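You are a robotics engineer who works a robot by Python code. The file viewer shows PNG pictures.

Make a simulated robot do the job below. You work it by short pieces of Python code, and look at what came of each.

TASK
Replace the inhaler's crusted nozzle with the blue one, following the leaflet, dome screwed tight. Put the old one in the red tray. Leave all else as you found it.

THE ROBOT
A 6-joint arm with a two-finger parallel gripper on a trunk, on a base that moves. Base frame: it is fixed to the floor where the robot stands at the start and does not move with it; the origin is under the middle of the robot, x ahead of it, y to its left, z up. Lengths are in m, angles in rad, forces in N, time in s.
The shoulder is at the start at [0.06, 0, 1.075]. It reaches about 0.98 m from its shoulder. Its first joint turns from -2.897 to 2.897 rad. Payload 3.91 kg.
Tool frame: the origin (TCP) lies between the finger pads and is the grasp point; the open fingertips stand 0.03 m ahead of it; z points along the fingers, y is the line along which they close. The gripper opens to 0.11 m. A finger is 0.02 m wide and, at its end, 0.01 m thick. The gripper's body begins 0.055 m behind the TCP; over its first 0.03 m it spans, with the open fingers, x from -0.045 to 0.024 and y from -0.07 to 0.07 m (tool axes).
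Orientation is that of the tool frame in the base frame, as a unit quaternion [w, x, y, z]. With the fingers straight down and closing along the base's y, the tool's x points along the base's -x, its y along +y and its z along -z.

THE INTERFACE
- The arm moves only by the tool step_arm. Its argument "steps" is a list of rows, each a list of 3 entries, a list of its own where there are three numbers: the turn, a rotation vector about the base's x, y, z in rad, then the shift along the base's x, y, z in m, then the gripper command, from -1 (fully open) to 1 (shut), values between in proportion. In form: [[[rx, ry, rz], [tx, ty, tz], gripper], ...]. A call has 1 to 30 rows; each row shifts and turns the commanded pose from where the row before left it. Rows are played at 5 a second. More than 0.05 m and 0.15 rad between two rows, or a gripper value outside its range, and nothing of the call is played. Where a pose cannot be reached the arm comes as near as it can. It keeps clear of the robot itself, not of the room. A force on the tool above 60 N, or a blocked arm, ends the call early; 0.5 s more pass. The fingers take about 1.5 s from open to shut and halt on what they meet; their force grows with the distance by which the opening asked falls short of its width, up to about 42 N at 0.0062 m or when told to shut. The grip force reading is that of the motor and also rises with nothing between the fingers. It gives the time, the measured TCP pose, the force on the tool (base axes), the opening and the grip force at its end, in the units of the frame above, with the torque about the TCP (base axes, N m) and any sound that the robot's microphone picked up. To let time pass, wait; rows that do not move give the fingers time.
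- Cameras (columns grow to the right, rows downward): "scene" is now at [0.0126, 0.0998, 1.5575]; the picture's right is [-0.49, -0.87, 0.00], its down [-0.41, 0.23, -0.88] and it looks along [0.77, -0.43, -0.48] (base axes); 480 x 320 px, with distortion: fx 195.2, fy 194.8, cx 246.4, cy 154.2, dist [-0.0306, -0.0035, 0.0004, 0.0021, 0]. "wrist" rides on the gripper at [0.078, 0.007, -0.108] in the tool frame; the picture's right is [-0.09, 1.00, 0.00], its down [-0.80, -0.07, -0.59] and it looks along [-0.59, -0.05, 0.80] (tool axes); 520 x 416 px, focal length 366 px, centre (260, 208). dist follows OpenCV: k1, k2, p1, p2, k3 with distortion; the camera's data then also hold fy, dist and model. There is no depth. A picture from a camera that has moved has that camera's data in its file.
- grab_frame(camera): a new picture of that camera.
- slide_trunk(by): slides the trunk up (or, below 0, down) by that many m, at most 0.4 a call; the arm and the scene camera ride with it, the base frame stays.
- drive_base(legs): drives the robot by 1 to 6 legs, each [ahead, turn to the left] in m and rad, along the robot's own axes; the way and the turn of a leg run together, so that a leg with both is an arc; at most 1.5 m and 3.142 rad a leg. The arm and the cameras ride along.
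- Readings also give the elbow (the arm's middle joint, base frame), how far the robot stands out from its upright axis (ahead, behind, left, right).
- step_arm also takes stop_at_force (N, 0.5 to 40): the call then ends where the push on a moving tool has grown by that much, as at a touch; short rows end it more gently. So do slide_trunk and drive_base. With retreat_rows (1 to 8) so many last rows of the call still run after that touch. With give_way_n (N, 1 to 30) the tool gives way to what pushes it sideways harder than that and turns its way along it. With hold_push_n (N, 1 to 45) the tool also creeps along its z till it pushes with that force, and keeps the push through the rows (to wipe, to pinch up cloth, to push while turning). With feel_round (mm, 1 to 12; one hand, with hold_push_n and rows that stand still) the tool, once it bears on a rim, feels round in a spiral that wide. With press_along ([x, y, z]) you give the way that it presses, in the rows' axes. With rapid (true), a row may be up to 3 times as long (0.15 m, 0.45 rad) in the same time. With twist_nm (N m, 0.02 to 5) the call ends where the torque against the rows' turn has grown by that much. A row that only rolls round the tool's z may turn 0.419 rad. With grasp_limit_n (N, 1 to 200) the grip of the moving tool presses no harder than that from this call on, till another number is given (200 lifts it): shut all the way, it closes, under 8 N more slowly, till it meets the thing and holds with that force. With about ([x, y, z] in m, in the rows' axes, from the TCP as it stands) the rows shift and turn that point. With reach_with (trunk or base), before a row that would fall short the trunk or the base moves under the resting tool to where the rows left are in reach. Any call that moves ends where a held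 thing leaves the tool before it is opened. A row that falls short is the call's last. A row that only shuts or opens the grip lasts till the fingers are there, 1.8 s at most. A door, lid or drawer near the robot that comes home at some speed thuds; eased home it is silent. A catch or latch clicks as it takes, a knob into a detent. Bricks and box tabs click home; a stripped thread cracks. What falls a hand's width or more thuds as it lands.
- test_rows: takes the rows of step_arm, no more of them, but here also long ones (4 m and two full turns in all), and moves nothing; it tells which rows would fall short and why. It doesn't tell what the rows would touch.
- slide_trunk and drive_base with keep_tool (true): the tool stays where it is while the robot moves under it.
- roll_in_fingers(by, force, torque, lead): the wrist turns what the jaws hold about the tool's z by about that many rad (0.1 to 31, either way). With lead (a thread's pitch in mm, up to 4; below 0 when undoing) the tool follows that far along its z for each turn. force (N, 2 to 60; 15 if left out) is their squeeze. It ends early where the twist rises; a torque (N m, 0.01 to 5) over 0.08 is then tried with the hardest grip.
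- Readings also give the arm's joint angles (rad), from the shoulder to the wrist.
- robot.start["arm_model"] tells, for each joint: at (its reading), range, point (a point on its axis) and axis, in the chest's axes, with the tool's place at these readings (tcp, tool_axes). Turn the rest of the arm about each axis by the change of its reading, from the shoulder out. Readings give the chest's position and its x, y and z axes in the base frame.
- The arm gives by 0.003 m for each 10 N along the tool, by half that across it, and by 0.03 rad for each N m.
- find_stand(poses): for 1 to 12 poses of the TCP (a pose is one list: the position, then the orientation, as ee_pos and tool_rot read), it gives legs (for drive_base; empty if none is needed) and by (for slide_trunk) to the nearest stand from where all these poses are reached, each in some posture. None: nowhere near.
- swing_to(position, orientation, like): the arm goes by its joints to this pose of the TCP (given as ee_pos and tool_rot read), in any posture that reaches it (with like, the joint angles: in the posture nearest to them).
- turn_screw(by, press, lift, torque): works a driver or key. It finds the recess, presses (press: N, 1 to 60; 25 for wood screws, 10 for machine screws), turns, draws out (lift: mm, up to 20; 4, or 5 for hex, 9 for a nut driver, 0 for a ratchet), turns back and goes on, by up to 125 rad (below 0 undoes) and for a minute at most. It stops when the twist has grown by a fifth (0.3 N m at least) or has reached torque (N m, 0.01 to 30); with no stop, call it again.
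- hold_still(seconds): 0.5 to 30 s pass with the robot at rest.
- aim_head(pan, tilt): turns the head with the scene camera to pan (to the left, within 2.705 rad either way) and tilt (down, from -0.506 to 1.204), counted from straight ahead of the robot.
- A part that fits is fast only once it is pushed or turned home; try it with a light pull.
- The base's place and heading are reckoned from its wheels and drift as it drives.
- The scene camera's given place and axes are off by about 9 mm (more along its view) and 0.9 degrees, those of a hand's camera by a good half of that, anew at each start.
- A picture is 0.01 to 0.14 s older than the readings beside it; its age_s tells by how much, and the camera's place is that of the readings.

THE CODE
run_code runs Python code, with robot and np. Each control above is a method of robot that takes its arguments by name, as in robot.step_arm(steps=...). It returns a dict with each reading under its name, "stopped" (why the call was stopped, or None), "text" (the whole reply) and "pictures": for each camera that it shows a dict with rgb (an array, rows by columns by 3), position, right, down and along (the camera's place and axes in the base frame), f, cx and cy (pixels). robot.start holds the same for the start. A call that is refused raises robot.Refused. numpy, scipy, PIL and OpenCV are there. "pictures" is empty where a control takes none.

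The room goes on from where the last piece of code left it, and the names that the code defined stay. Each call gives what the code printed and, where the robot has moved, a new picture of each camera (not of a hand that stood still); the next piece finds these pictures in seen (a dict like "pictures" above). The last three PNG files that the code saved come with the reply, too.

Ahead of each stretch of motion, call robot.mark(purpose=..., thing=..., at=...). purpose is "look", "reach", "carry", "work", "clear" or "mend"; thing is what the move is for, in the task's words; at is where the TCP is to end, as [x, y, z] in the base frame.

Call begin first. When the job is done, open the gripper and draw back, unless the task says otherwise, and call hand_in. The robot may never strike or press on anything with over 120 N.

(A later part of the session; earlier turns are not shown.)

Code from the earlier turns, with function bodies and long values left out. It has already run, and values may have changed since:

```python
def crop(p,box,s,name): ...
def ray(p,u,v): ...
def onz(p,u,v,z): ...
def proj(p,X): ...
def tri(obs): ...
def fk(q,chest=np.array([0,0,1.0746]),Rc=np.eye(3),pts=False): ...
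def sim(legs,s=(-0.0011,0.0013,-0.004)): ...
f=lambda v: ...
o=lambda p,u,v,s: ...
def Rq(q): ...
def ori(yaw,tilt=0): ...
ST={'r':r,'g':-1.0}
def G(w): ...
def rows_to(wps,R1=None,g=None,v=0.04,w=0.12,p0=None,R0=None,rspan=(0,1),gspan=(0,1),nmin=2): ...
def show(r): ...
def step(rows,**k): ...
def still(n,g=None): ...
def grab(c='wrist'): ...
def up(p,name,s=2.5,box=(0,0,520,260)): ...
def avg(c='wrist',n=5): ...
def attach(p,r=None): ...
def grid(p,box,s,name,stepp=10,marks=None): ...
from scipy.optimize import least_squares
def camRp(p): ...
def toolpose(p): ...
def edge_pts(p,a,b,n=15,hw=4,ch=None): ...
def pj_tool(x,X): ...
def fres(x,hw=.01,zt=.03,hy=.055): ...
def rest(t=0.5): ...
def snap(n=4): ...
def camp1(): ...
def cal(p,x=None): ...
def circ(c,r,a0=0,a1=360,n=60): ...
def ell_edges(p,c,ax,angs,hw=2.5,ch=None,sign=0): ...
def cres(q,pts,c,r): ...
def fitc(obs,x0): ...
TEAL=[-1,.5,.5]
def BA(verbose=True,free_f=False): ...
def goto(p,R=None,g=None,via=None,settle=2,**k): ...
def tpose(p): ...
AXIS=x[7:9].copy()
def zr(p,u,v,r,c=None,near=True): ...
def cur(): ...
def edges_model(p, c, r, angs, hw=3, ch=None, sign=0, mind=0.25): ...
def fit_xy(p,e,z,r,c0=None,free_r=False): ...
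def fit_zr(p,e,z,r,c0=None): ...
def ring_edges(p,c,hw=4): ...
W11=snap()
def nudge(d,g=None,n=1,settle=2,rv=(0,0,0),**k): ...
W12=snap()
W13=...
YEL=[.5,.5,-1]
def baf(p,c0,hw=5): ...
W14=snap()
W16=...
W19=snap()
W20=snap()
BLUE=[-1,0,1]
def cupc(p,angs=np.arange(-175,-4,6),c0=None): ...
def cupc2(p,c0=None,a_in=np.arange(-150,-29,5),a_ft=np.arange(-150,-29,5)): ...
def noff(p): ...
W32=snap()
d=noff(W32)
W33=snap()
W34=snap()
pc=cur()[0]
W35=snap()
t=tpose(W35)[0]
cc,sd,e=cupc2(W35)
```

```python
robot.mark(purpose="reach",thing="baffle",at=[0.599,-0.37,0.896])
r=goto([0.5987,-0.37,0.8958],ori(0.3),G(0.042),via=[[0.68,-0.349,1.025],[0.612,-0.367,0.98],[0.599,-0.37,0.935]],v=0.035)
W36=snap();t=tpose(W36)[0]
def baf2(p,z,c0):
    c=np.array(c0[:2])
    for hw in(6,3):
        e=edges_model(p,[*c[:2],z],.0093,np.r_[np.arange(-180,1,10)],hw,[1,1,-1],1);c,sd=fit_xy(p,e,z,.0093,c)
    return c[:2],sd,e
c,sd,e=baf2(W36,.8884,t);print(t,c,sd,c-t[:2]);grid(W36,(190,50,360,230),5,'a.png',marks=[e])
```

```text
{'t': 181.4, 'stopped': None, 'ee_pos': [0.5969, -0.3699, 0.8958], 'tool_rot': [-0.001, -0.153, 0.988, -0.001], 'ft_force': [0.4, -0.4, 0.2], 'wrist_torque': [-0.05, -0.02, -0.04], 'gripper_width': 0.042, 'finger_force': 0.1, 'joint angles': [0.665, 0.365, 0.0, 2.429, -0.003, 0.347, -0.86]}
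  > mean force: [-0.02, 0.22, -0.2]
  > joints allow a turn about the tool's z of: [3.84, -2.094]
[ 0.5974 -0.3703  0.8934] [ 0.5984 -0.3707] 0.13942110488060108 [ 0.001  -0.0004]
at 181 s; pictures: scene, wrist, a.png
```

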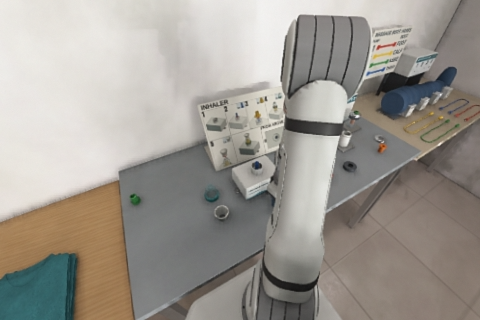

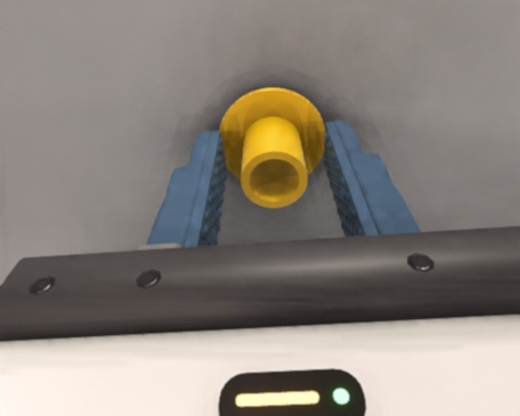

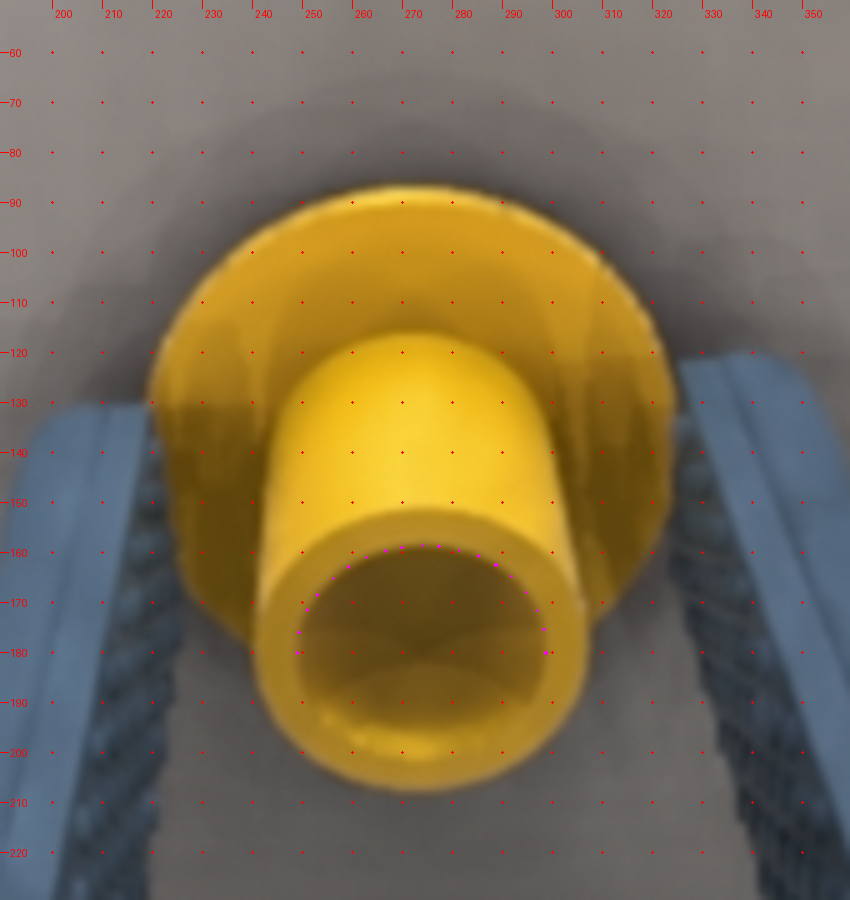

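```python
r=step(still(2,1.0),grasp_limit_n=15)
W37=snap()
robot.mark(purpose="carry",thing="baffle",at=[0.7325,-0.3352,0.9945])
pc=cur()[0]
r=goto([0.7318,-0.335,1.03],ori(0.3),via=[pc+[0,0,.035],pc+[0.015,0.004,.11],[0.685,-0.347,1.045]])
W38=snap()
def baf_in_hand(p,dv=0):
    t=tpose(p)[0];q=cal(p);x=np.r_[t[:2],t[2]-.0065]
    for hw in(6,3,2):
        e1=edges_model(p,x,.0093,np.arange(-180,1,10),hw,[1,1,-1],1)
        e2=edges_model(p,x-[0,0,.032],.0234,np.r_[np.arange(-175,-150,4),np.arange(-30,-6,4)],hw,YEL,-1)
        e3=edges_model(p,x,.0124,np.arange(50,131,8),hw,YEL,-1)
        s=least_squares(lambda x:np.r_[cres(q,e1,x,.0093),cres(q,e2,x-[0,0,.032],.0234),cres(q,e3,x,.0124),(x[2]-t[2]+.0065)/.002*.5],x,loss='soft_l1',f_scale=.4,x_scale=.001);x=s.x
    return x,np.std(s.fun),np.vstack([e1,e2,e3])
for p in(W19,W20,W38):
    t=tpose(p)[0];xb,sd,e=baf_in_hand(p);cc,sd2,e2=cupc2(p,a_in=[] if p is W19 else np.arange(-150,-29,5));print(t,xb-t,sd,'cup-baf',cc-xb[:2],sd2)
grid(W38,(190,30,360,230),5,'a.png',marks=[e,e2])
```

```text
{'t': 183.4, 'stopped': None, 'ee_pos': [0.5974, -0.3701, 0.8961], 'tool_rot': [-0.001, -0.153, 0.988, -0.001], 'ft_force': [0.2, -0.1, 0.0], 'wrist_torque': [0.0, -0.01, -0.01], 'gripper_width': 0.0241, 'finger_force': 12.0, 'joint angles': [0.665, 0.365, 0.0, 2.428, -0.005, 0.351, -0.859]}
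  > mean force: [-0.13, -0.19, 0.12]
  > joints allow a turn about the tool's z of: [3.84, -2.094]
{'t': 185.8, 'stopped': None, 'ee_pos': [0.7316, -0.336, 1.0297], 'tool_rot': [0.0, -0.149, 0.989, 0.001], 'ft_force': [0.2, -1.0, 0.4], 'wrist_torque': [0.02, 0.01, 0.01], 'gripper_width': 0.0241, 'finger_force': 11.9, 'joint angles': [0.443, 0.271, 0.0, 2.018, 0.005, 0.853, -0.637]}
  > mean force: [-0.05, -0.01, -0.52]
  > joints allow a turn about the tool's z of: [3.665, -2.269]
[ 0.7336 -0.3345  0.9956] [-0.0001 -0.0001 -0.0094] 0.40660522915632175 cup-baf [-0.0003  0.0001] 0.04575894266443755
[ 0.7341 -0.3353  1.0426] [-0.0005 -0.0003 -0.0085] 0.4373661207068136 cup-baf [0.0007 0.0011] 0.17207628187209356
[ 0.732  -0.3373  1.0312] [ 0.0013  0.0005 -0.0064] 0.3420299793668179 cup-baf [0.0006 0.0007] 0.14588240490353388
at 186 s; pictures: scene, wrist, a.png
```

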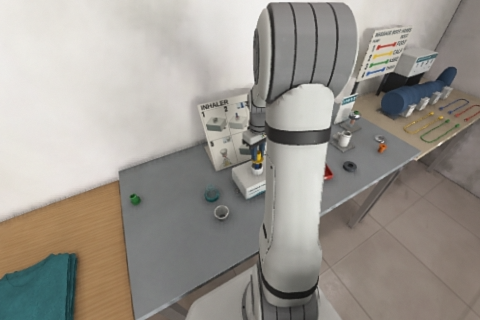

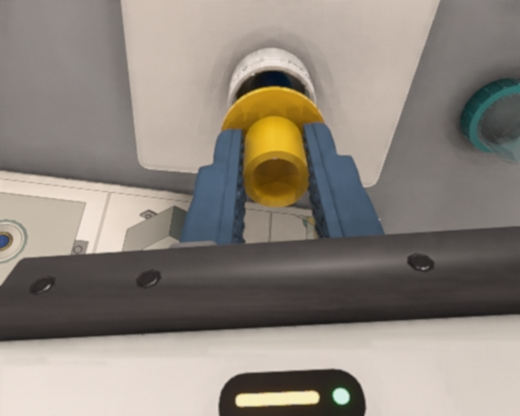

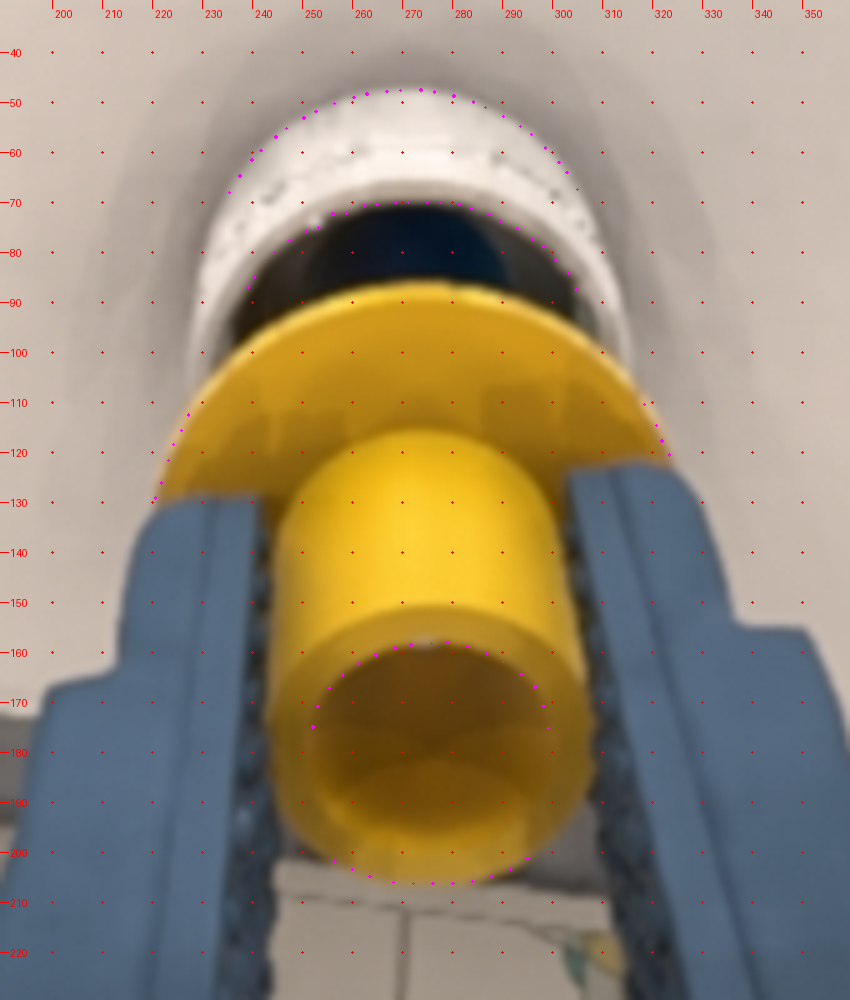

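```python
r=goto(t+[.0003,.0004,1.003-t[2]],ori(0.3),v=0.006,stop_at_force=3,settle=2)
W39=snap();p=W39;t=tpose(p)[0];xb,sd,e=baf_in_hand(p);cc,sd2,e2=cupc2(p,a_in=[]);d=cc-xb[:2];print(t,xb-t,sd,'cup-baf',d,sd2)
grid(W39,(190,30,360,230),4,'a.png',marks=[e,e2])
if r['stopped'] is None and np.linalg.norm(d)<.002:
    r=step([[[0,0,0],[float(d[0]*.7),float(d[1]*.7),-.002],1.0]]+[[[0,0,0],[0,0,-.0025],1.0]]*6,stop_at_force=5)
    W40=snap();p=W40;t=tpose(p)[0];xb,sd,e=baf_in_hand(p);cc,sd2,e2=cupc2(p,a_in=[]);print(t,xb,'cup-baf',cc-xb[:2]);grid(W40,(190,30,360,230),4,'b.png')
```

```text
{'t': 187.7, 'stopped': None, 'ee_pos': [0.7322, -0.3349, 1.0022], 'tool_rot': [0.0, -0.149, 0.989, 0.001], 'ft_force': [-0.3, -0.1, 0.7], 'wrist_torque': [-0.01, -0.01, 0.01], 'gripper_width': 0.0241, 'finger_force': 12.4, 'joint angles': [0.438, 0.314, 0.0, 2.049, 0.005, 0.778, -0.634]}
  > mean force: [-0.02, 0.03, -0.34]
  > joints allow a turn about the tool's z of: [3.491, -2.269]
[ 0.7317 -0.3348  1.0006] [ 0.0013  0.0005 -0.0063] 0.40924975924470613 cup-baf [-0.0003 -0.0013] 0.06770933626114613
{'t': 189.5, 'stopped': "stopped in row 6: the force on the tool changed by as much as was asked; the commanded pose now lies on the row's line, as far along as the tool got", 'ee_pos': [0.7313, -0.3369, 0.9942], 'tool_rot': [0.0, -0.149, 0.989, 0.001], 'ft_force': [-0.4, 0.1, 1.6], 'wrist_torque': [-0.02, -0.02, -0.01], 'gripper_width': 0.0241, 'finger_force': 12.6, 'joint angles': [0.442, 0.328, 0.0, 2.054, 0.005, 0.759, -0.637]}
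  > joints allow a turn about the tool's z of: [3.665, -2.269]
  > stopped in row 6: the force on the tool changed by as much as was asked; the commanded pose now lies on the row's line, as far along as the tool got
[ 0.7323 -0.3362  0.9924] [ 0.7339 -0.3357  0.9853] cup-baf [-0.0006  0.0003]
at 189 s; pictures: scene, wrist, a.png, b.png
```

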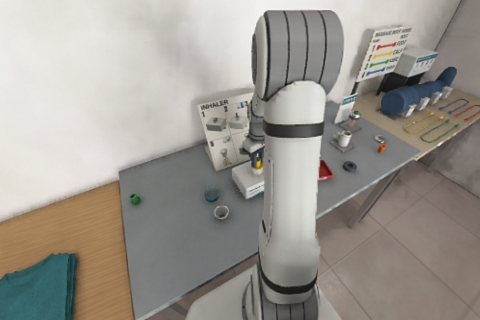

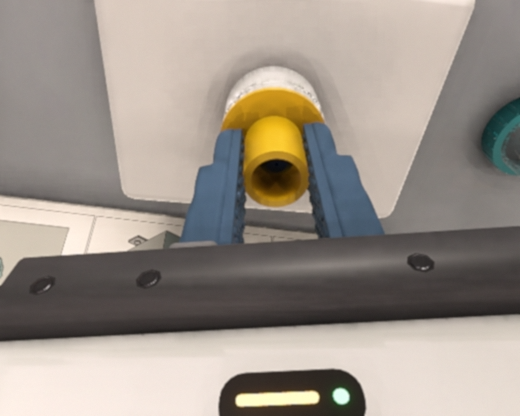

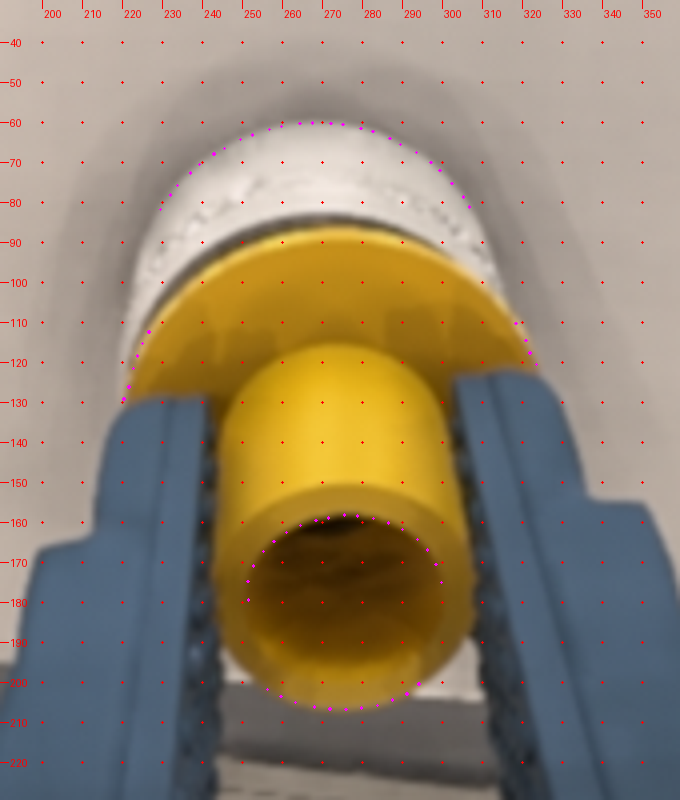

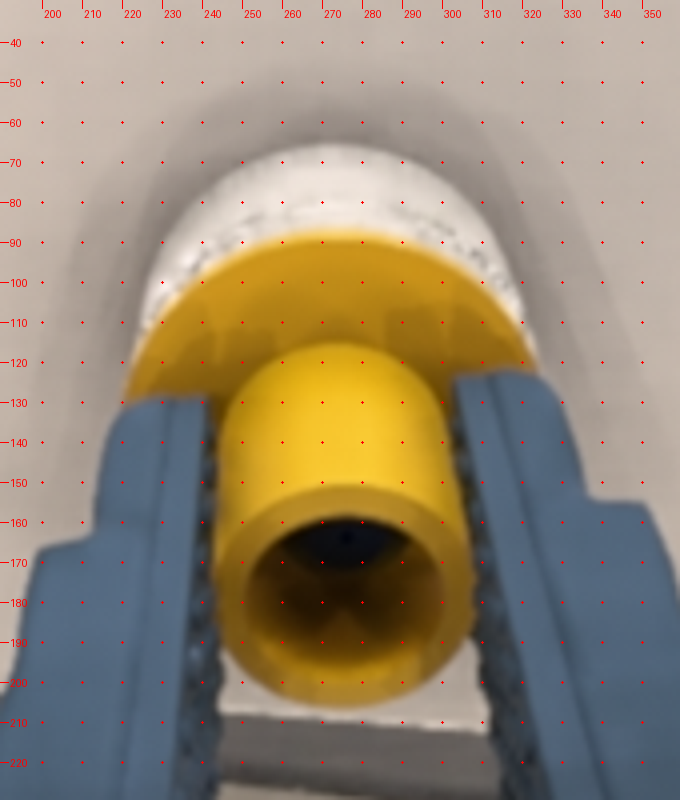

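```python
robot.mark(purpose="clear",thing="baffle",at=[0.7323,-0.336,1.04])
r=step(still(1,G(0.04)))
robot.mark(purpose="reach",thing="dome",at=[0.7352,-0.139,0.882])
pc=cur()[0]
r=goto([0.7353,-0.139,0.8815],ori(1.0),G(0.076),via=[pc+[0,0,.035],[0.733,-0.28,1.05],[0.735,-0.16,1.01],[0.7353,-0.139,0.95]],rspan=(.1,.7),gspan=(.1,.6),v=0.04)
W41=snap();t=tpose(W41)[0]
def dome_fit(p,dz=-0.0125):
    t=tpose(p)[0];q=cal(p);x=np.r_[t[:2],t[2]+dz]
    for hw in(7,4,2.5):
        e=ring_edges(p,x,hw)
        s=least_squares(lambda x:np.r_[cres(q,e,x,.0279),(x[2]-t[2]-dz)/.001],x,loss='cauchy',f_scale=.5,x_scale=.001);x=s.x
    return x,np.median(np.abs(s.fun)),e
for p in(W12,W14,W16,W41):
    xd,sd,e=dome_fit(p,-.0125 if p is W12 else -.0135);print(tpose(p)[0],xd-tpose(p)[0],sd)
grid(W41,(170,60,380,250),5,'a.png',marks=[e])
```

```text
{'t': 190.2, 'stopped': None, 'ee_pos': [0.7314, -0.3369, 0.994], 'tool_rot': [0.0, -0.149, 0.989, 0.001], 'ft_force': [-0.3, 0.0, -0.2], 'wrist_torque': [0.01, -0.01, 0.03], 'gripper_width': 0.0399, 'finger_force': 0.0, 'joint angles': [0.442, 0.33, 0.0, 2.054, 0.005, 0.757, -0.637]}
  > mean force: [-0.17, 0.24, 0.31]
  > joints allow a turn about the tool's z of: [3.665, -2.269]
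{'t': 193.5, 'stopped': None, 'ee_pos': [0.7338, -0.1391, 0.8825], 'tool_rot': [0.0, -0.479, 0.878, -0.003], 'ft_force': [-0.6, -0.9, -0.3], 'wrist_torque': [0.03, 0.01, 0.04], 'gripper_width': 0.0757, 'finger_force': 0.1, 'joint angles': [-0.016, 0.518, 0.0, 2.166, -0.012, 0.457, -0.866]}
  > mean force: [0.13, 0.5, -0.34]
  > joints allow a turn about the tool's z of: [3.84, -2.094]
[ 0.7318 -0.3347  0.9776] [-0.     -0.0009 -0.0128] 0.18482734944204743
[ 0.7331 -0.3351  0.9907] [-0.0001 -0.     -0.0137] 0.2754614096703485
[ 0.736  -0.1377  0.8819] [-0.0002 -0.0001 -0.0144] 0.3671190977437134
[ 0.7348 -0.1384  0.8821] [ 0.0001 -0.0018 -0.0144] 0.26660925421751
at 194 s; pictures: scene, wrist, a.png
```

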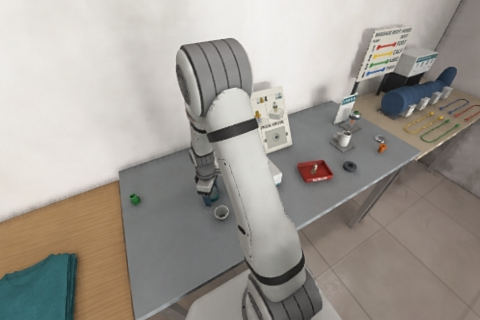

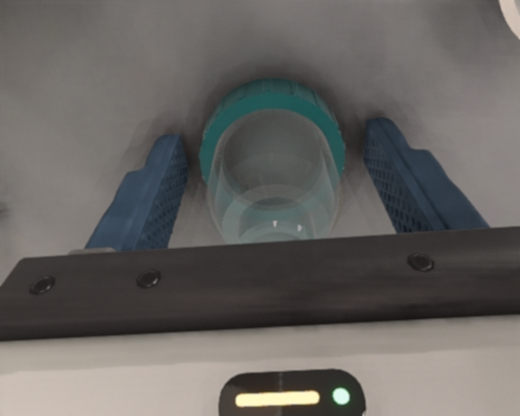

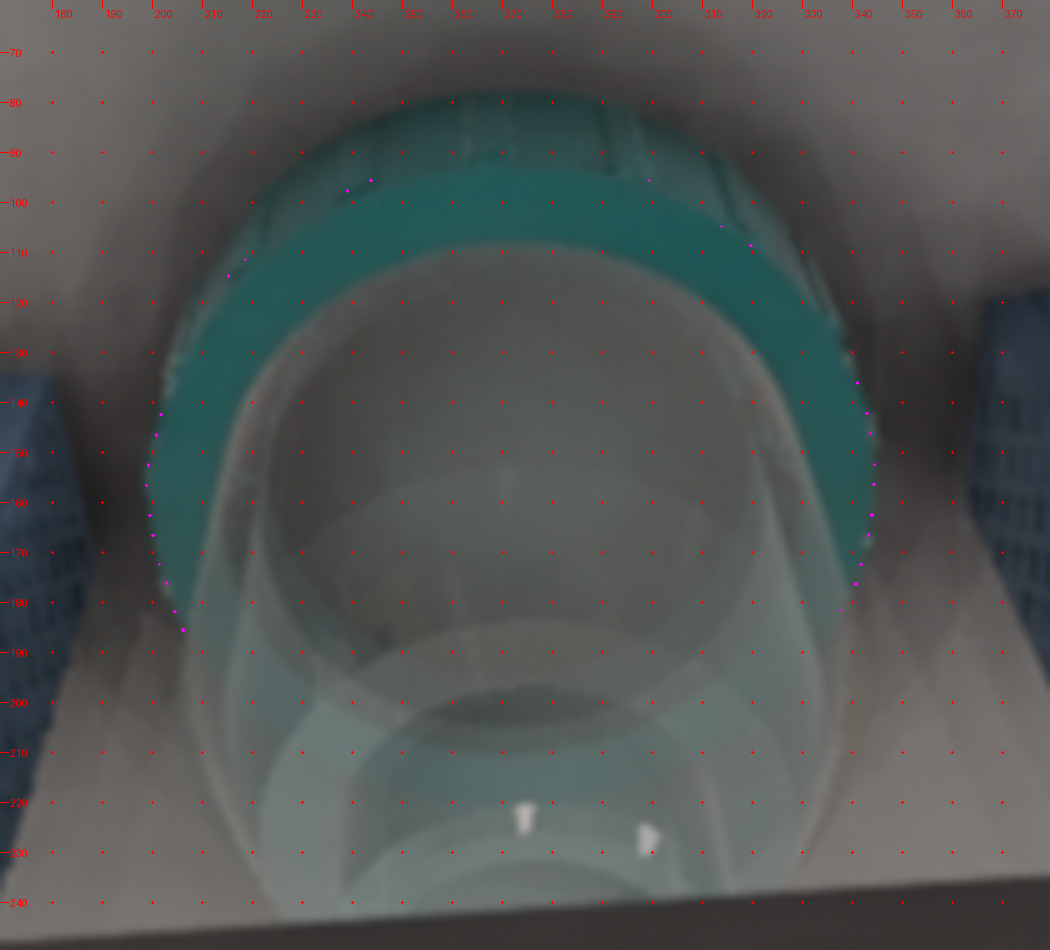

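```python
r=step([[[0,0,0],[0.0001,-0.0013,0],G(0.066)]]+still(1,G(0.064))+still(2,1.0),grasp_limit_n=28)
W42=snap();xd,sd,e=dome_fit(W42,-.0142);print(xd-tpose(W42)[0],sd)
robot.mark(purpose="carry",thing="dome",at=[0.7327,-0.3352,0.984])
pc=cur()[0]
r=goto([0.7327,-0.3348,1.0],ori(2.33),via=[pc+[0,0,.04],pc+[0,-0.02,.13],[0.733,-0.28,1.055],[0.7327,-0.332,1.045],[0.7327,-0.3348,1.025]],rspan=(.1,.75),w=.14,v=.035)
W43=snap()
for p in(W14,W43):
    t=tpose(p)[0];xd,sd,e=dome_fit(p,-.0137);cb_,sd2,e2=baf2(p,.988,AXIS);cc,sd3,e3=cupc2(p,a_in=[],a_ft=np.arange(-125,-54,5));print(t,xd-t,sd,'baf-dome',cb_-xd[:2],sd2,'cup-dome',cc-xd[:2],sd3)
grid(W43,(170,40,380,250),5,'a.png',marks=[e,e2,e3])
```

```text
{'t': 195.2, 'stopped': None, 'ee_pos': [0.7341, -0.1391, 0.8823], 'tool_rot': [-0.001, -0.479, 0.878, -0.002], 'ft_force': [-0.1, 0.5, 1.1], 'wrist_torque': [0.07, 0.03, 0.02], 'gripper_width': 0.0551, 'finger_force': 24.7, 'joint angles': [-0.014, 0.52, 0.0, 2.166, -0.01, 0.457, -0.871]}
  > mean force: [0.0, 0.05, 0.3]
  > joints allow a turn about the tool's z of: [3.84, -2.094]
[ 0.0001  0.0003 -0.015 ] 0.4193514928536916
{'t': 199.8, 'stopped': None, 'ee_pos': [0.7316, -0.3359, 1.0005], 'tool_rot': [0.001, 0.918, -0.396, -0.001], 'ft_force': [-0.3, -0.2, -0.6], 'wrist_torque': [0.03, -0.03, -0.01], 'gripper_width': 0.055, 'finger_force': 24.5, 'joint angles': [0.44, 0.318, 0.0, 2.046, -0.003, 0.784, -2.658]}
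  > mean force: [0.12, 0.25, -0.59]
  > joints allow a turn about the tool's z of: [5.585, -0.349]
[ 0.7331 -0.3351  0.9907] [-0.0002  0.     -0.0138] 0.279171093637601 baf-dome [0.0007 0.0006] 0.12849753094399874 cup-dome [0.0009 0.0028] 0.4295343693573069
[ 0.7307 -0.3359  1.0004] [-0.0002  0.0001 -0.0147] 0.2049565887115873 baf-dome [0.0007 0.0007] 0.12997677196923169 cup-dome [0.0007 0.003 ] 0.6492667059897075
at 200 s; pictures: scene, wrist, a.png
```

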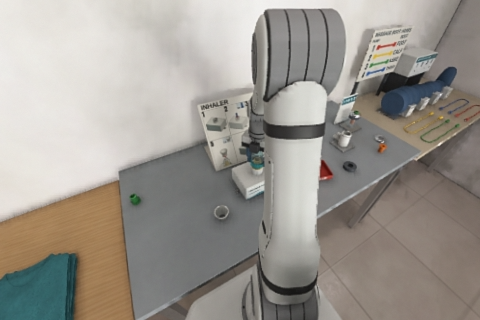

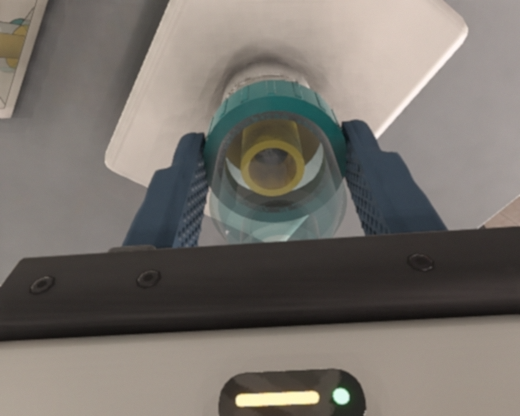

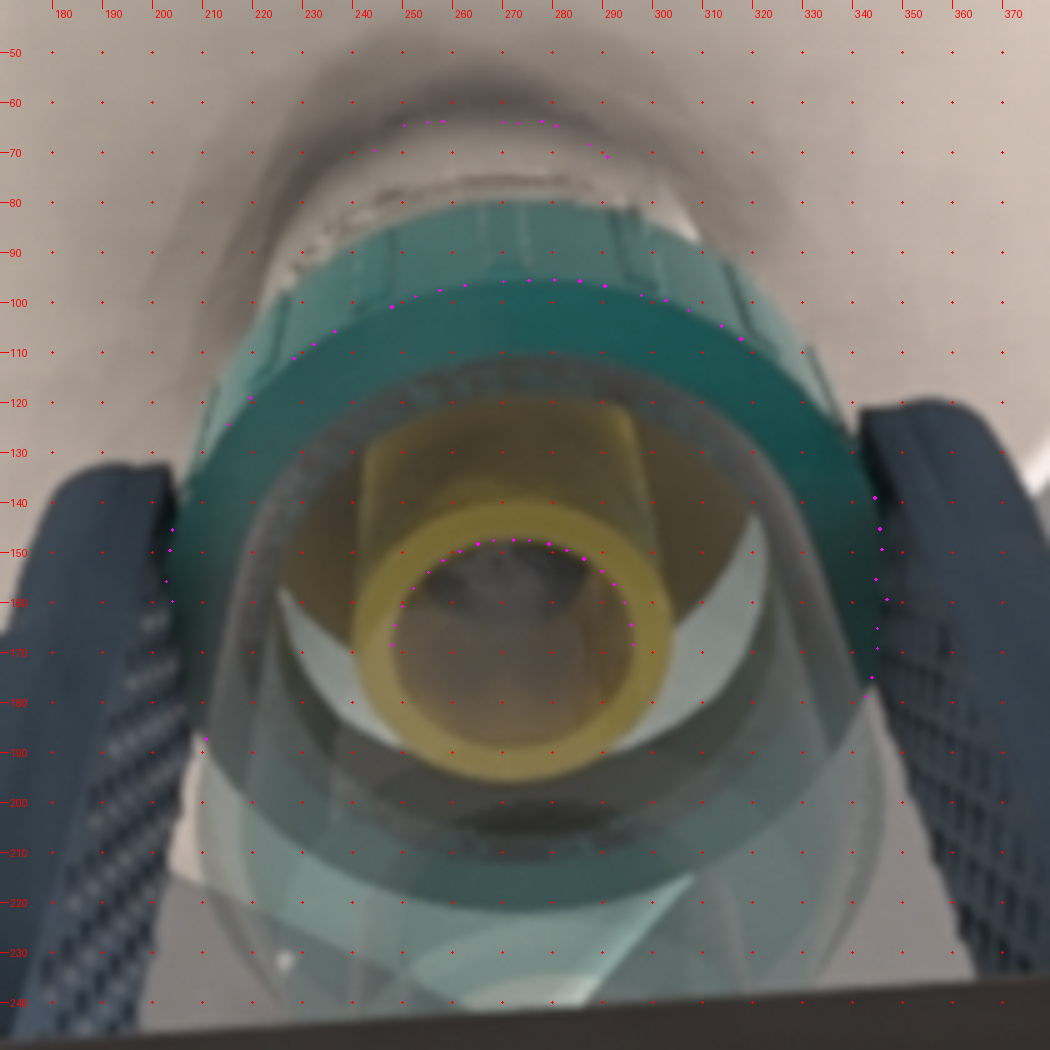

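```python
r=step([[[0,0,0],[.0005,.0005,-.003],1.0]]+[[[0,0,0],[0,0,-.003],1.0]]*7,stop_at_force=4)
W44=snap()
def dome_state(p,dz=-.0142):
    t=tpose(p)[0];cb_,sd2,e2=baf2(p,.988,AXIS);xd,sd,e=dome_fit(p,dz);zr_=fit_zr(p,e,xd[2],.0279,cb_)
    print('tcp',t,'dome-tcp',xd-t,'baf-dome',cb_-xd[:2],'ring z vs baffle',zr_[0]);return np.vstack([e,e2])
e=dome_state(W44);dome_state(W12,-.0125);grid(W44,(170,40,380,250),5,'a.png',marks=[e])
```

```text
{'t': 201.6, 'stopped': "stopped in row 7: the force on the tool changed by as much as was asked; the commanded pose now lies on the row's line, as far along as the tool got", 'ee_pos': [0.7326, -0.3363, 0.9859], 'tool_rot': [0.001, 0.918, -0.396, -0.001], 'ft_force': [-1.4, 0.0, 1.4], 'wrist_torque': [0.02, -0.06, 0.0], 'gripper_width': 0.055, 'finger_force': 24.5, 'joint angles': [0.438, 0.344, 0.0, 2.056, -0.002, 0.745, -2.656]}
  > joints allow a turn about the tool's z of: [5.585, -0.349]
  > stopped in row 7: the force on the tool changed by as much as was asked; the commanded pose now lies on the row's line, as far along as the tool got
tcp [ 0.7336 -0.3348  0.9866] dome-tcp [-0.0004  0.0003 -0.0154] baf-dome [-0.0003 -0.0004] ring z vs baffle [0.9707 0.0277]
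tcp [ 0.7318 -0.3347  0.9776] dome-tcp [-0.     -0.0009 -0.0128] baf-dome [-0.0001  0.0001] ring z vs baffle [0.965  0.0278]
at 202 s; pictures: scene, wrist, a.png
```

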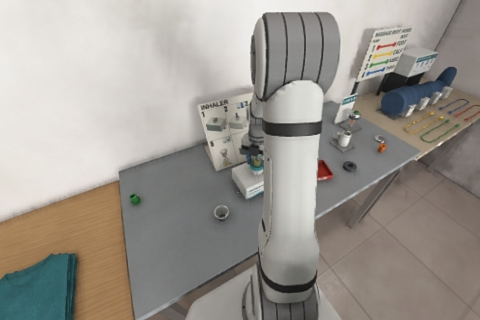

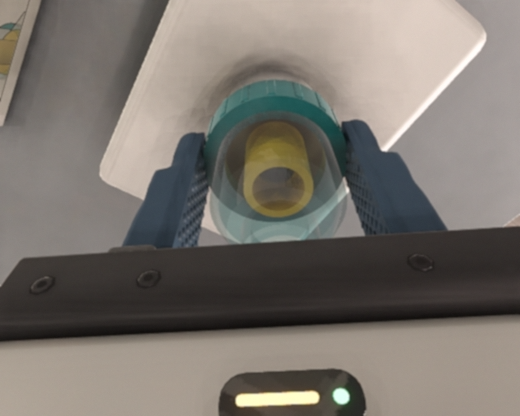

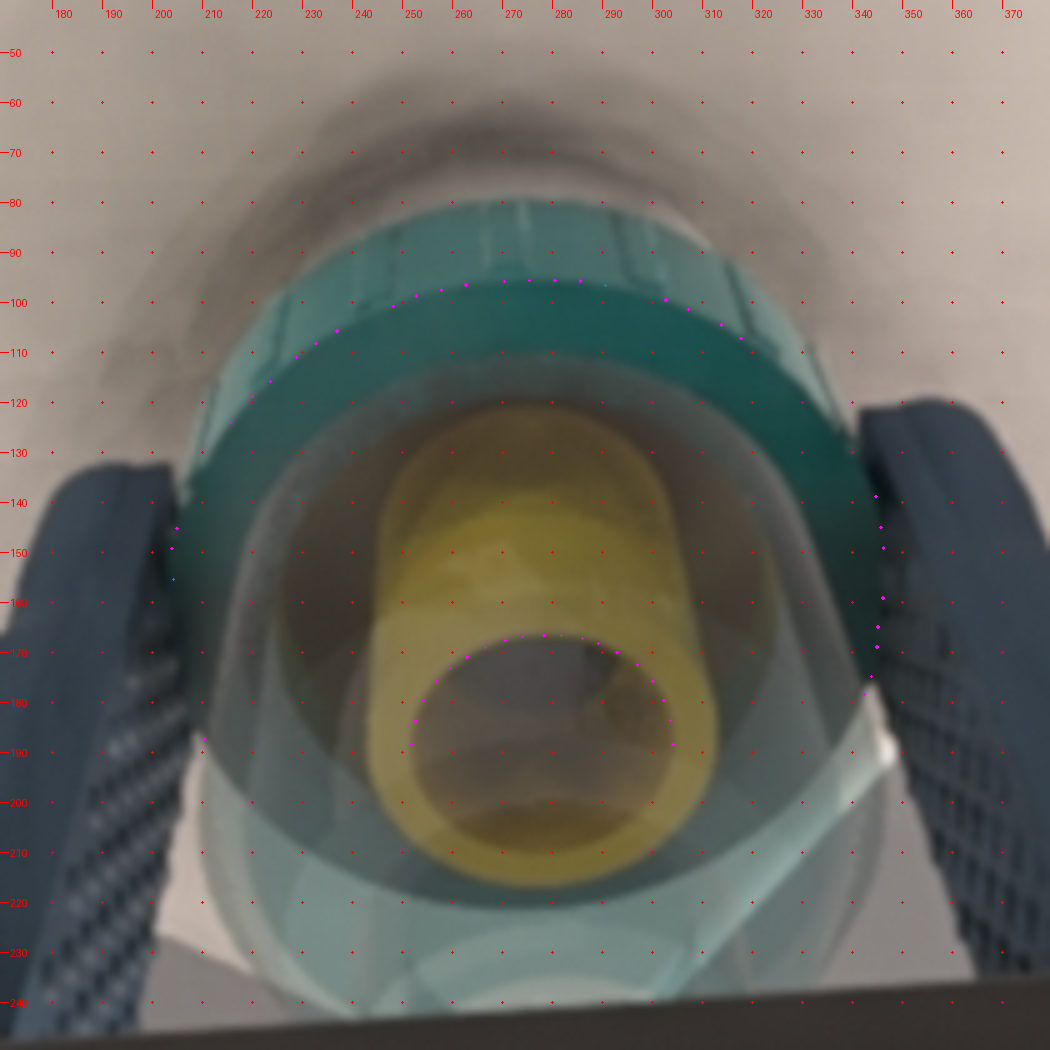

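```python
robot.mark(purpose="work",thing="dome",at=[0.7327,-0.3352,0.979])
rows=[[[0,0,-a],[0,0,0],1.0] for a in [0.12,0.2]+[0.3]*15+[0.15]]
print(robot.test_rows(steps=rows)['text'])
r=step(rows+still(1,1.0),hold_push_n=4,twist_nm=0.3)
W45=snap();e=dome_state(W45);grid(W45,(170,40,380,250),5,'a.png',marks=[e])
```

```text
every row is in reach
{'t': 205.6, 'stopped': None, 'ee_pos': [0.7327, -0.3344, 0.9849], 'tool_rot': [0.002, 0.969, 0.248, 0.0], 'ft_force': [4.1, 2.7, 3.5], 'wrist_torque': [-0.01, -0.04, 0.04], 'gripper_width': 0.055, 'finger_force': 23.9, 'joint angles': [0.438, 0.342, 0.0, 2.063, -0.003, 0.733, 2.311]}
  > joints allow a turn about the tool's z of: [0.698, -5.236]
tcp [ 0.7317 -0.3338  0.9855] dome-tcp [-0.0004 -0.0004 -0.0158] baf-dome [-0.0004 -0.0007] ring z vs baffle [0.9683 0.0281]
at 206 s; pictures: scene, wrist, a.png
```

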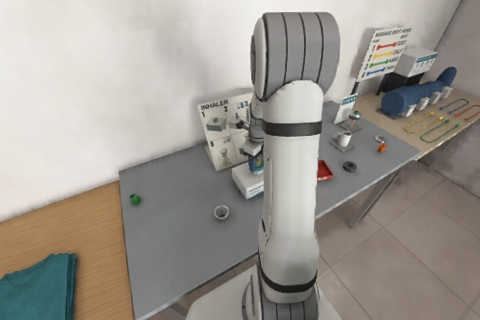

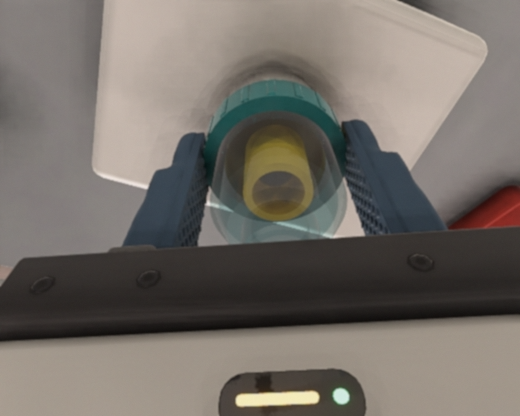

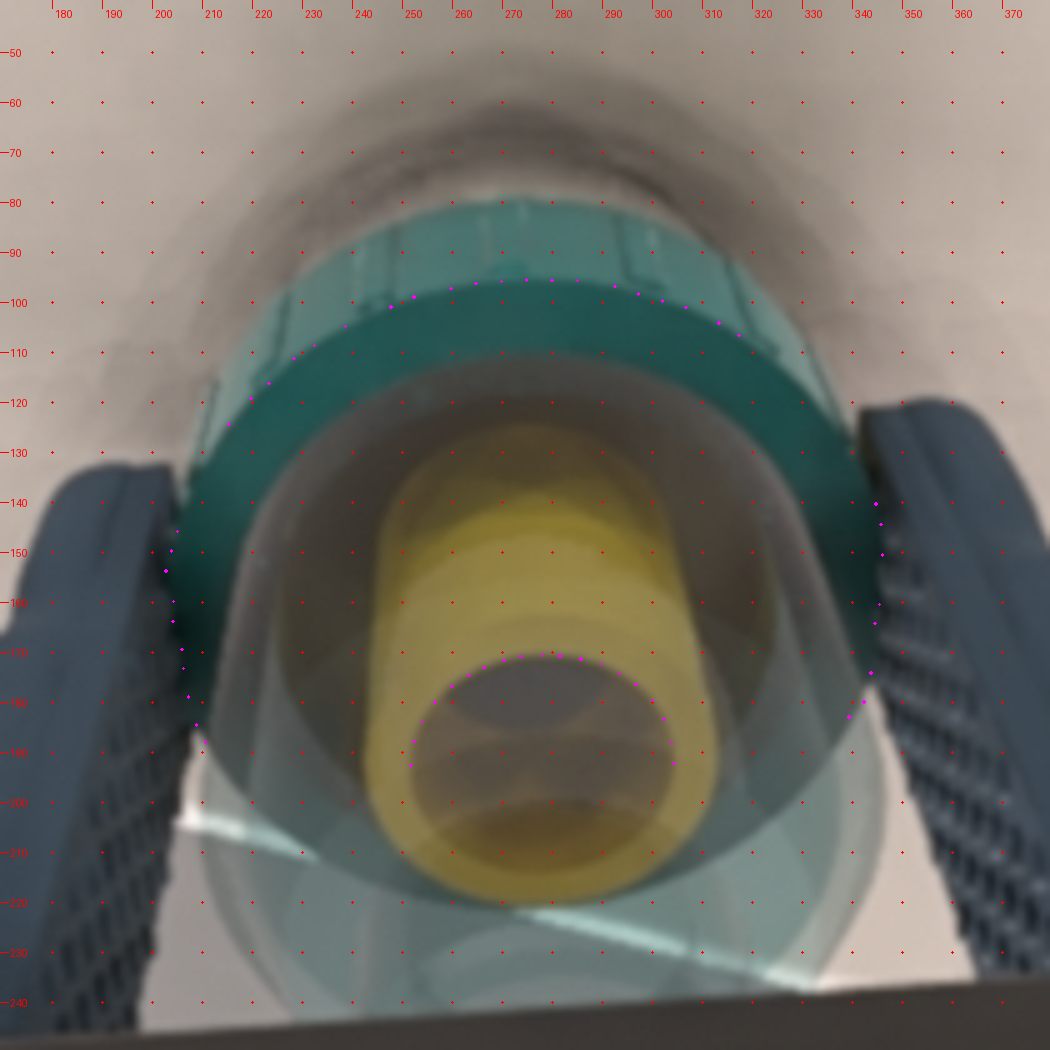

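```python
r=robot.roll_in_fingers(by=18,force=22,lead=2);ST['r']=r;show(r)
W46=snap();e=dome_state(W46,.9654-tpose(W46)[0][2]);grid(W46,(170,40,380,250),5,'a.png',marks=[e])
```

```text
{'t': 274.8, 'stopped': 'it turns too hard, or the strokes slip, at about 0.87 N m', 'ee_pos': [0.7315, -0.3346, 0.9803], 'tool_rot': [-0.003, -0.331, 0.944, -0.001], 'ft_force': [-0.9, -0.1, -0.1], 'wrist_torque': [-0.01, -0.02, -0.03], 'gripper_width': 0.0703, 'finger_force': 0.1, 'joint angles': [0.436, 0.356, 0.0, 2.061, -0.007, 0.73, -1.0]}
  > mean force: [-0.17, 0.05, 0.2]
  > fingers rolled: 14.469
  > strokes: 8
  > stopped: it turns too hard, or the strokes slip, at about 0.87 N m
tcp [ 0.7329 -0.3348  0.9804] dome-tcp [ 0.0001  0.0001 -0.0147] baf-dome [ 0.0001 -0.0003] ring z vs baffle [0.966  0.0279]
at 275 s; pictures: scene, wrist, a.png
```

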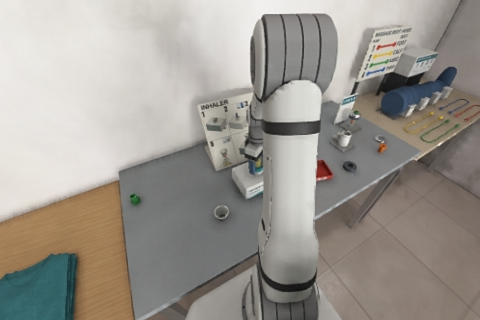

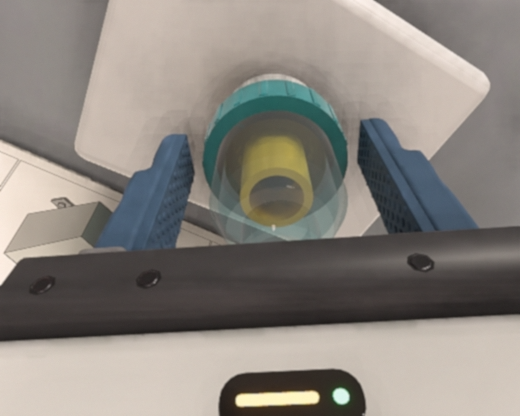

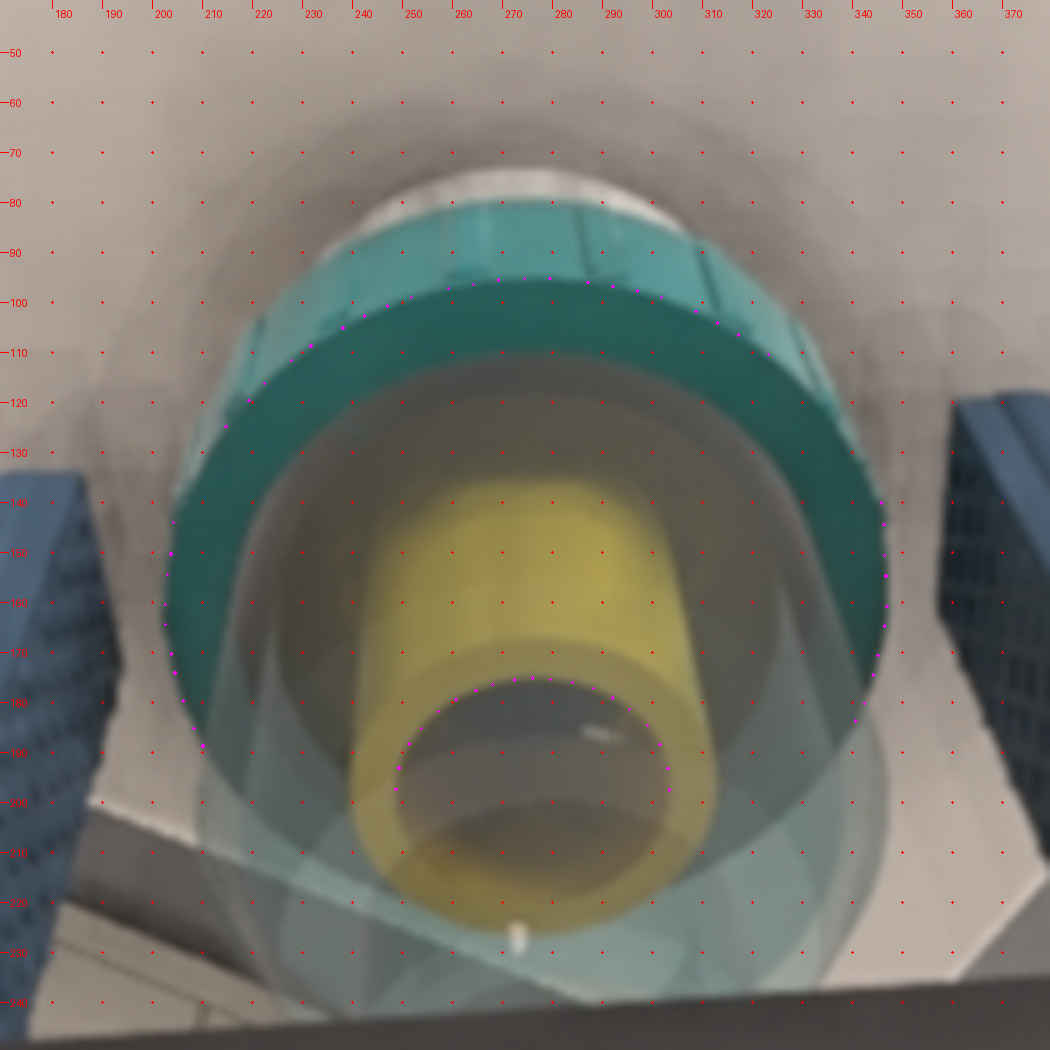

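```python
def ring_h(p,z0):
    q=cal(p);t=tpose(p)[0];x=np.r_[t[:2],z0]
    xd,_,_=dome_fit(p,z0-t[2]);x[:2]=xd[:2]
    for hw in(3,2,2):
        e1=edges_model(p,x,.0277,np.arange(-135,-44,3),hw,[0,1,0],1)
        e1b=edges_model(p,x,.0279,np.r_[np.arange(-205,-170,4),np.arange(-10,22,4)],hw,TEAL,-1) if p['w']>.06 else np.zeros((0,2))
        e2=edges_model(p,[*x[:2],.9237],.0238,np.arange(-118,-61,3),hw,[1,0,0],-1,mind=.5)
        e3=edges_model(p,x-[0,0,.0205],.0277,np.arange(-115,-64,3),hw,TEAL,-1)
        s=least_squares(lambda x:np.r_[cres(q,e1,x,.0277),cres(q,e1b,x,.0279)*.5,cres(q,e2,np.r_[x[:2],.9237],.0238),cres(q,e3,x-[0,0,.0205],.0277)],x,loss='cauchy',f_scale=.4,x_scale=.001);x=s.x
    return x,np.median(np.abs(s.fun)),np.vstack([e1,e1b,e2,e3]),(len(e1),len(e2),len(e3))
for n_,p,z0 in(('11',W11,.965),('12',W12,.965),('13',W13,.9695),('44',W44,.971),('45',W45,.969),('46',W46,.9655)):
    x_,sd,e,n=ring_h(p,z0);print(n_,x_,round(sd,2),n)
    if n_=='12': grid(p,(220,60,330,120),12,'a.png',marks=[e])
    if n_=='46': grid(p,(220,60,330,120),12,'b.png',marks=[e])
```

```text
11 [ 0.7316 -0.3352  0.963 ] 0.08 (31, 19, 1)
12 [ 0.732  -0.3358  0.9632] 0.21 (31, 19, 4)
13 [ 0.7333 -0.3347  0.9681] 0.25 (31, 7, 3)
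44 [ 0.7319 -0.333   0.9649] 0.33 (31, 15, 13)
45 [ 0.7297 -0.3353  0.9637] 0.42 (31, 16, 17)
46 [ 0.7334 -0.3343  0.9634] 0.16 (31, 19, 6)
at 275 s; pictures: a.png, b.png
```

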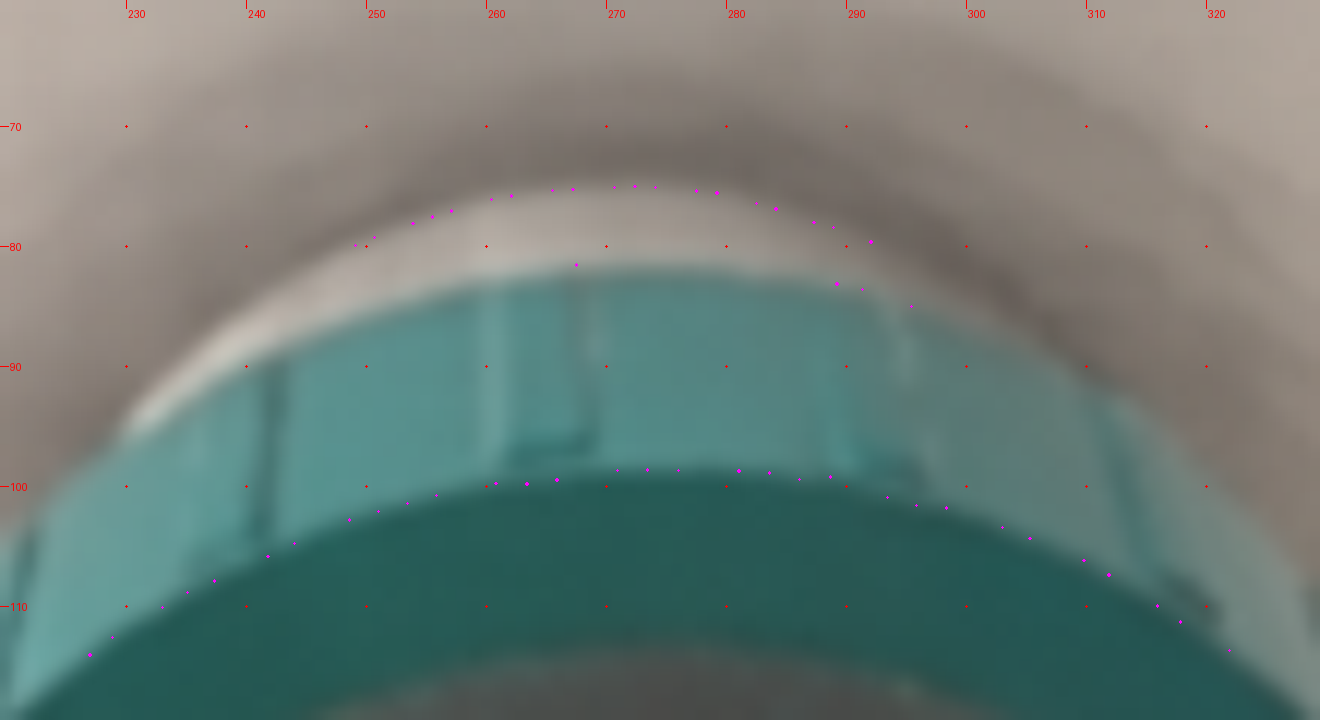

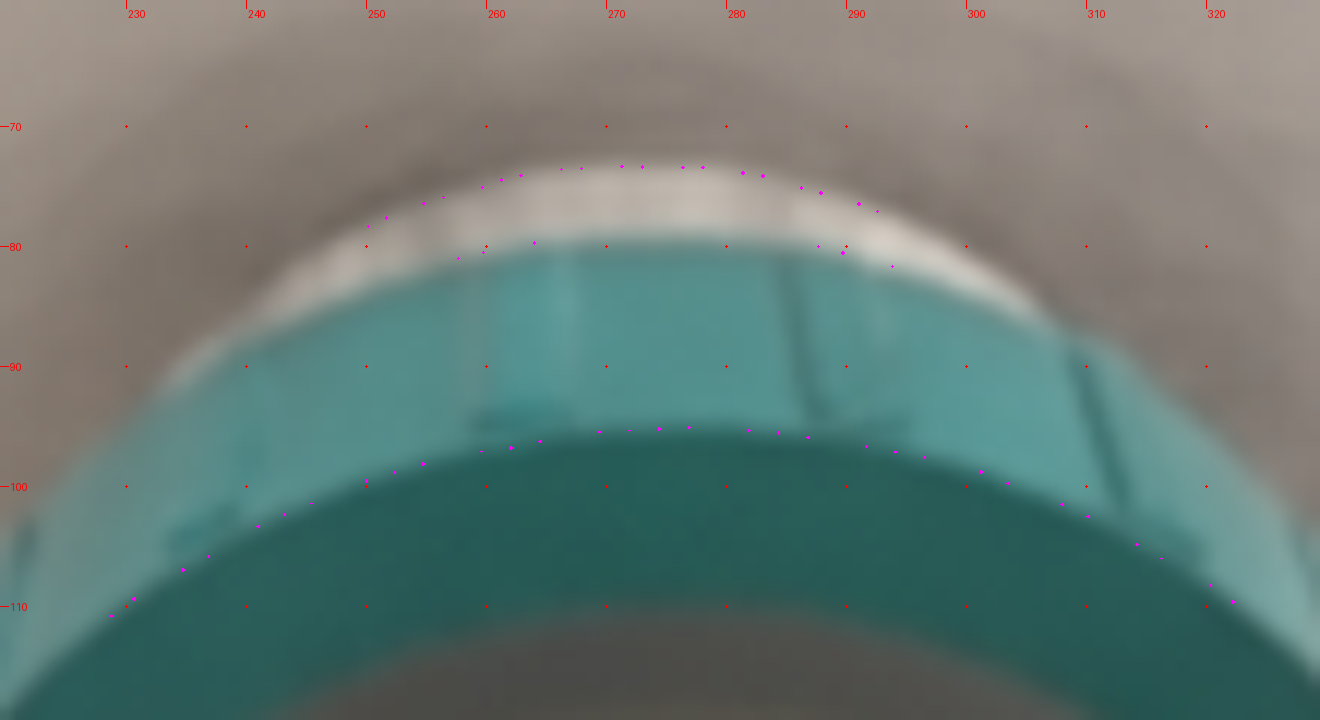

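```python
def yaw(p): 
    R=toolpose(p)[1];return float(np.arctan2(-R[1,0],-R[0,0]))
r=step(still(2,1.0),grasp_limit_n=200)
W47=snap();print(yaw(W47))
r=step([[[0,0,-0.008],[0,0,0],1.0]]*24,twist_nm=0.85)
W48=snap();print(yaw(W48))
grid(W47,(220,60,330,120),9,'a.png');grid(W48,(220,60,330,120),9,'b.png')
```

```text
{'t': 276.3, 'stopped': None, 'ee_pos': [0.7316, -0.3345, 0.9801], 'tool_rot': [-0.003, -0.331, 0.944, -0.001], 'ft_force': [-1.5, 1.7, -0.1], 'wrist_torque': [-0.13, -0.33, 0.22], 'gripper_width': 0.0546, 'finger_force': 41.6, 'joint angles': [0.436, 0.356, 0.0, 2.061, -0.007, 0.73, -0.998]}
  > mean force: [-0.41, -0.05, 0.29]
  > joints allow a turn about the tool's z of: [4.014, -1.92]
0.6726031393952581
{'t': 282.6, 'stopped': None, 'ee_pos': [0.7317, -0.3344, 0.9802], 'tool_rot': [-0.005, -0.253, 0.967, -0.002], 'ft_force': [-0.9, -2.2, 0.1], 'wrist_torque': [-0.37, 0.0, 0.6], 'gripper_width': 0.0546, 'finger_force': 42.5, 'joint angles': [0.433, 0.356, 0.0, 2.059, -0.012, 0.731, -0.829]}
  > joints allow a turn about the tool's z of: [3.84, -2.094]
0.5109174375306951
at 283 s; pictures: scene, wrist, a.png, b.png
```

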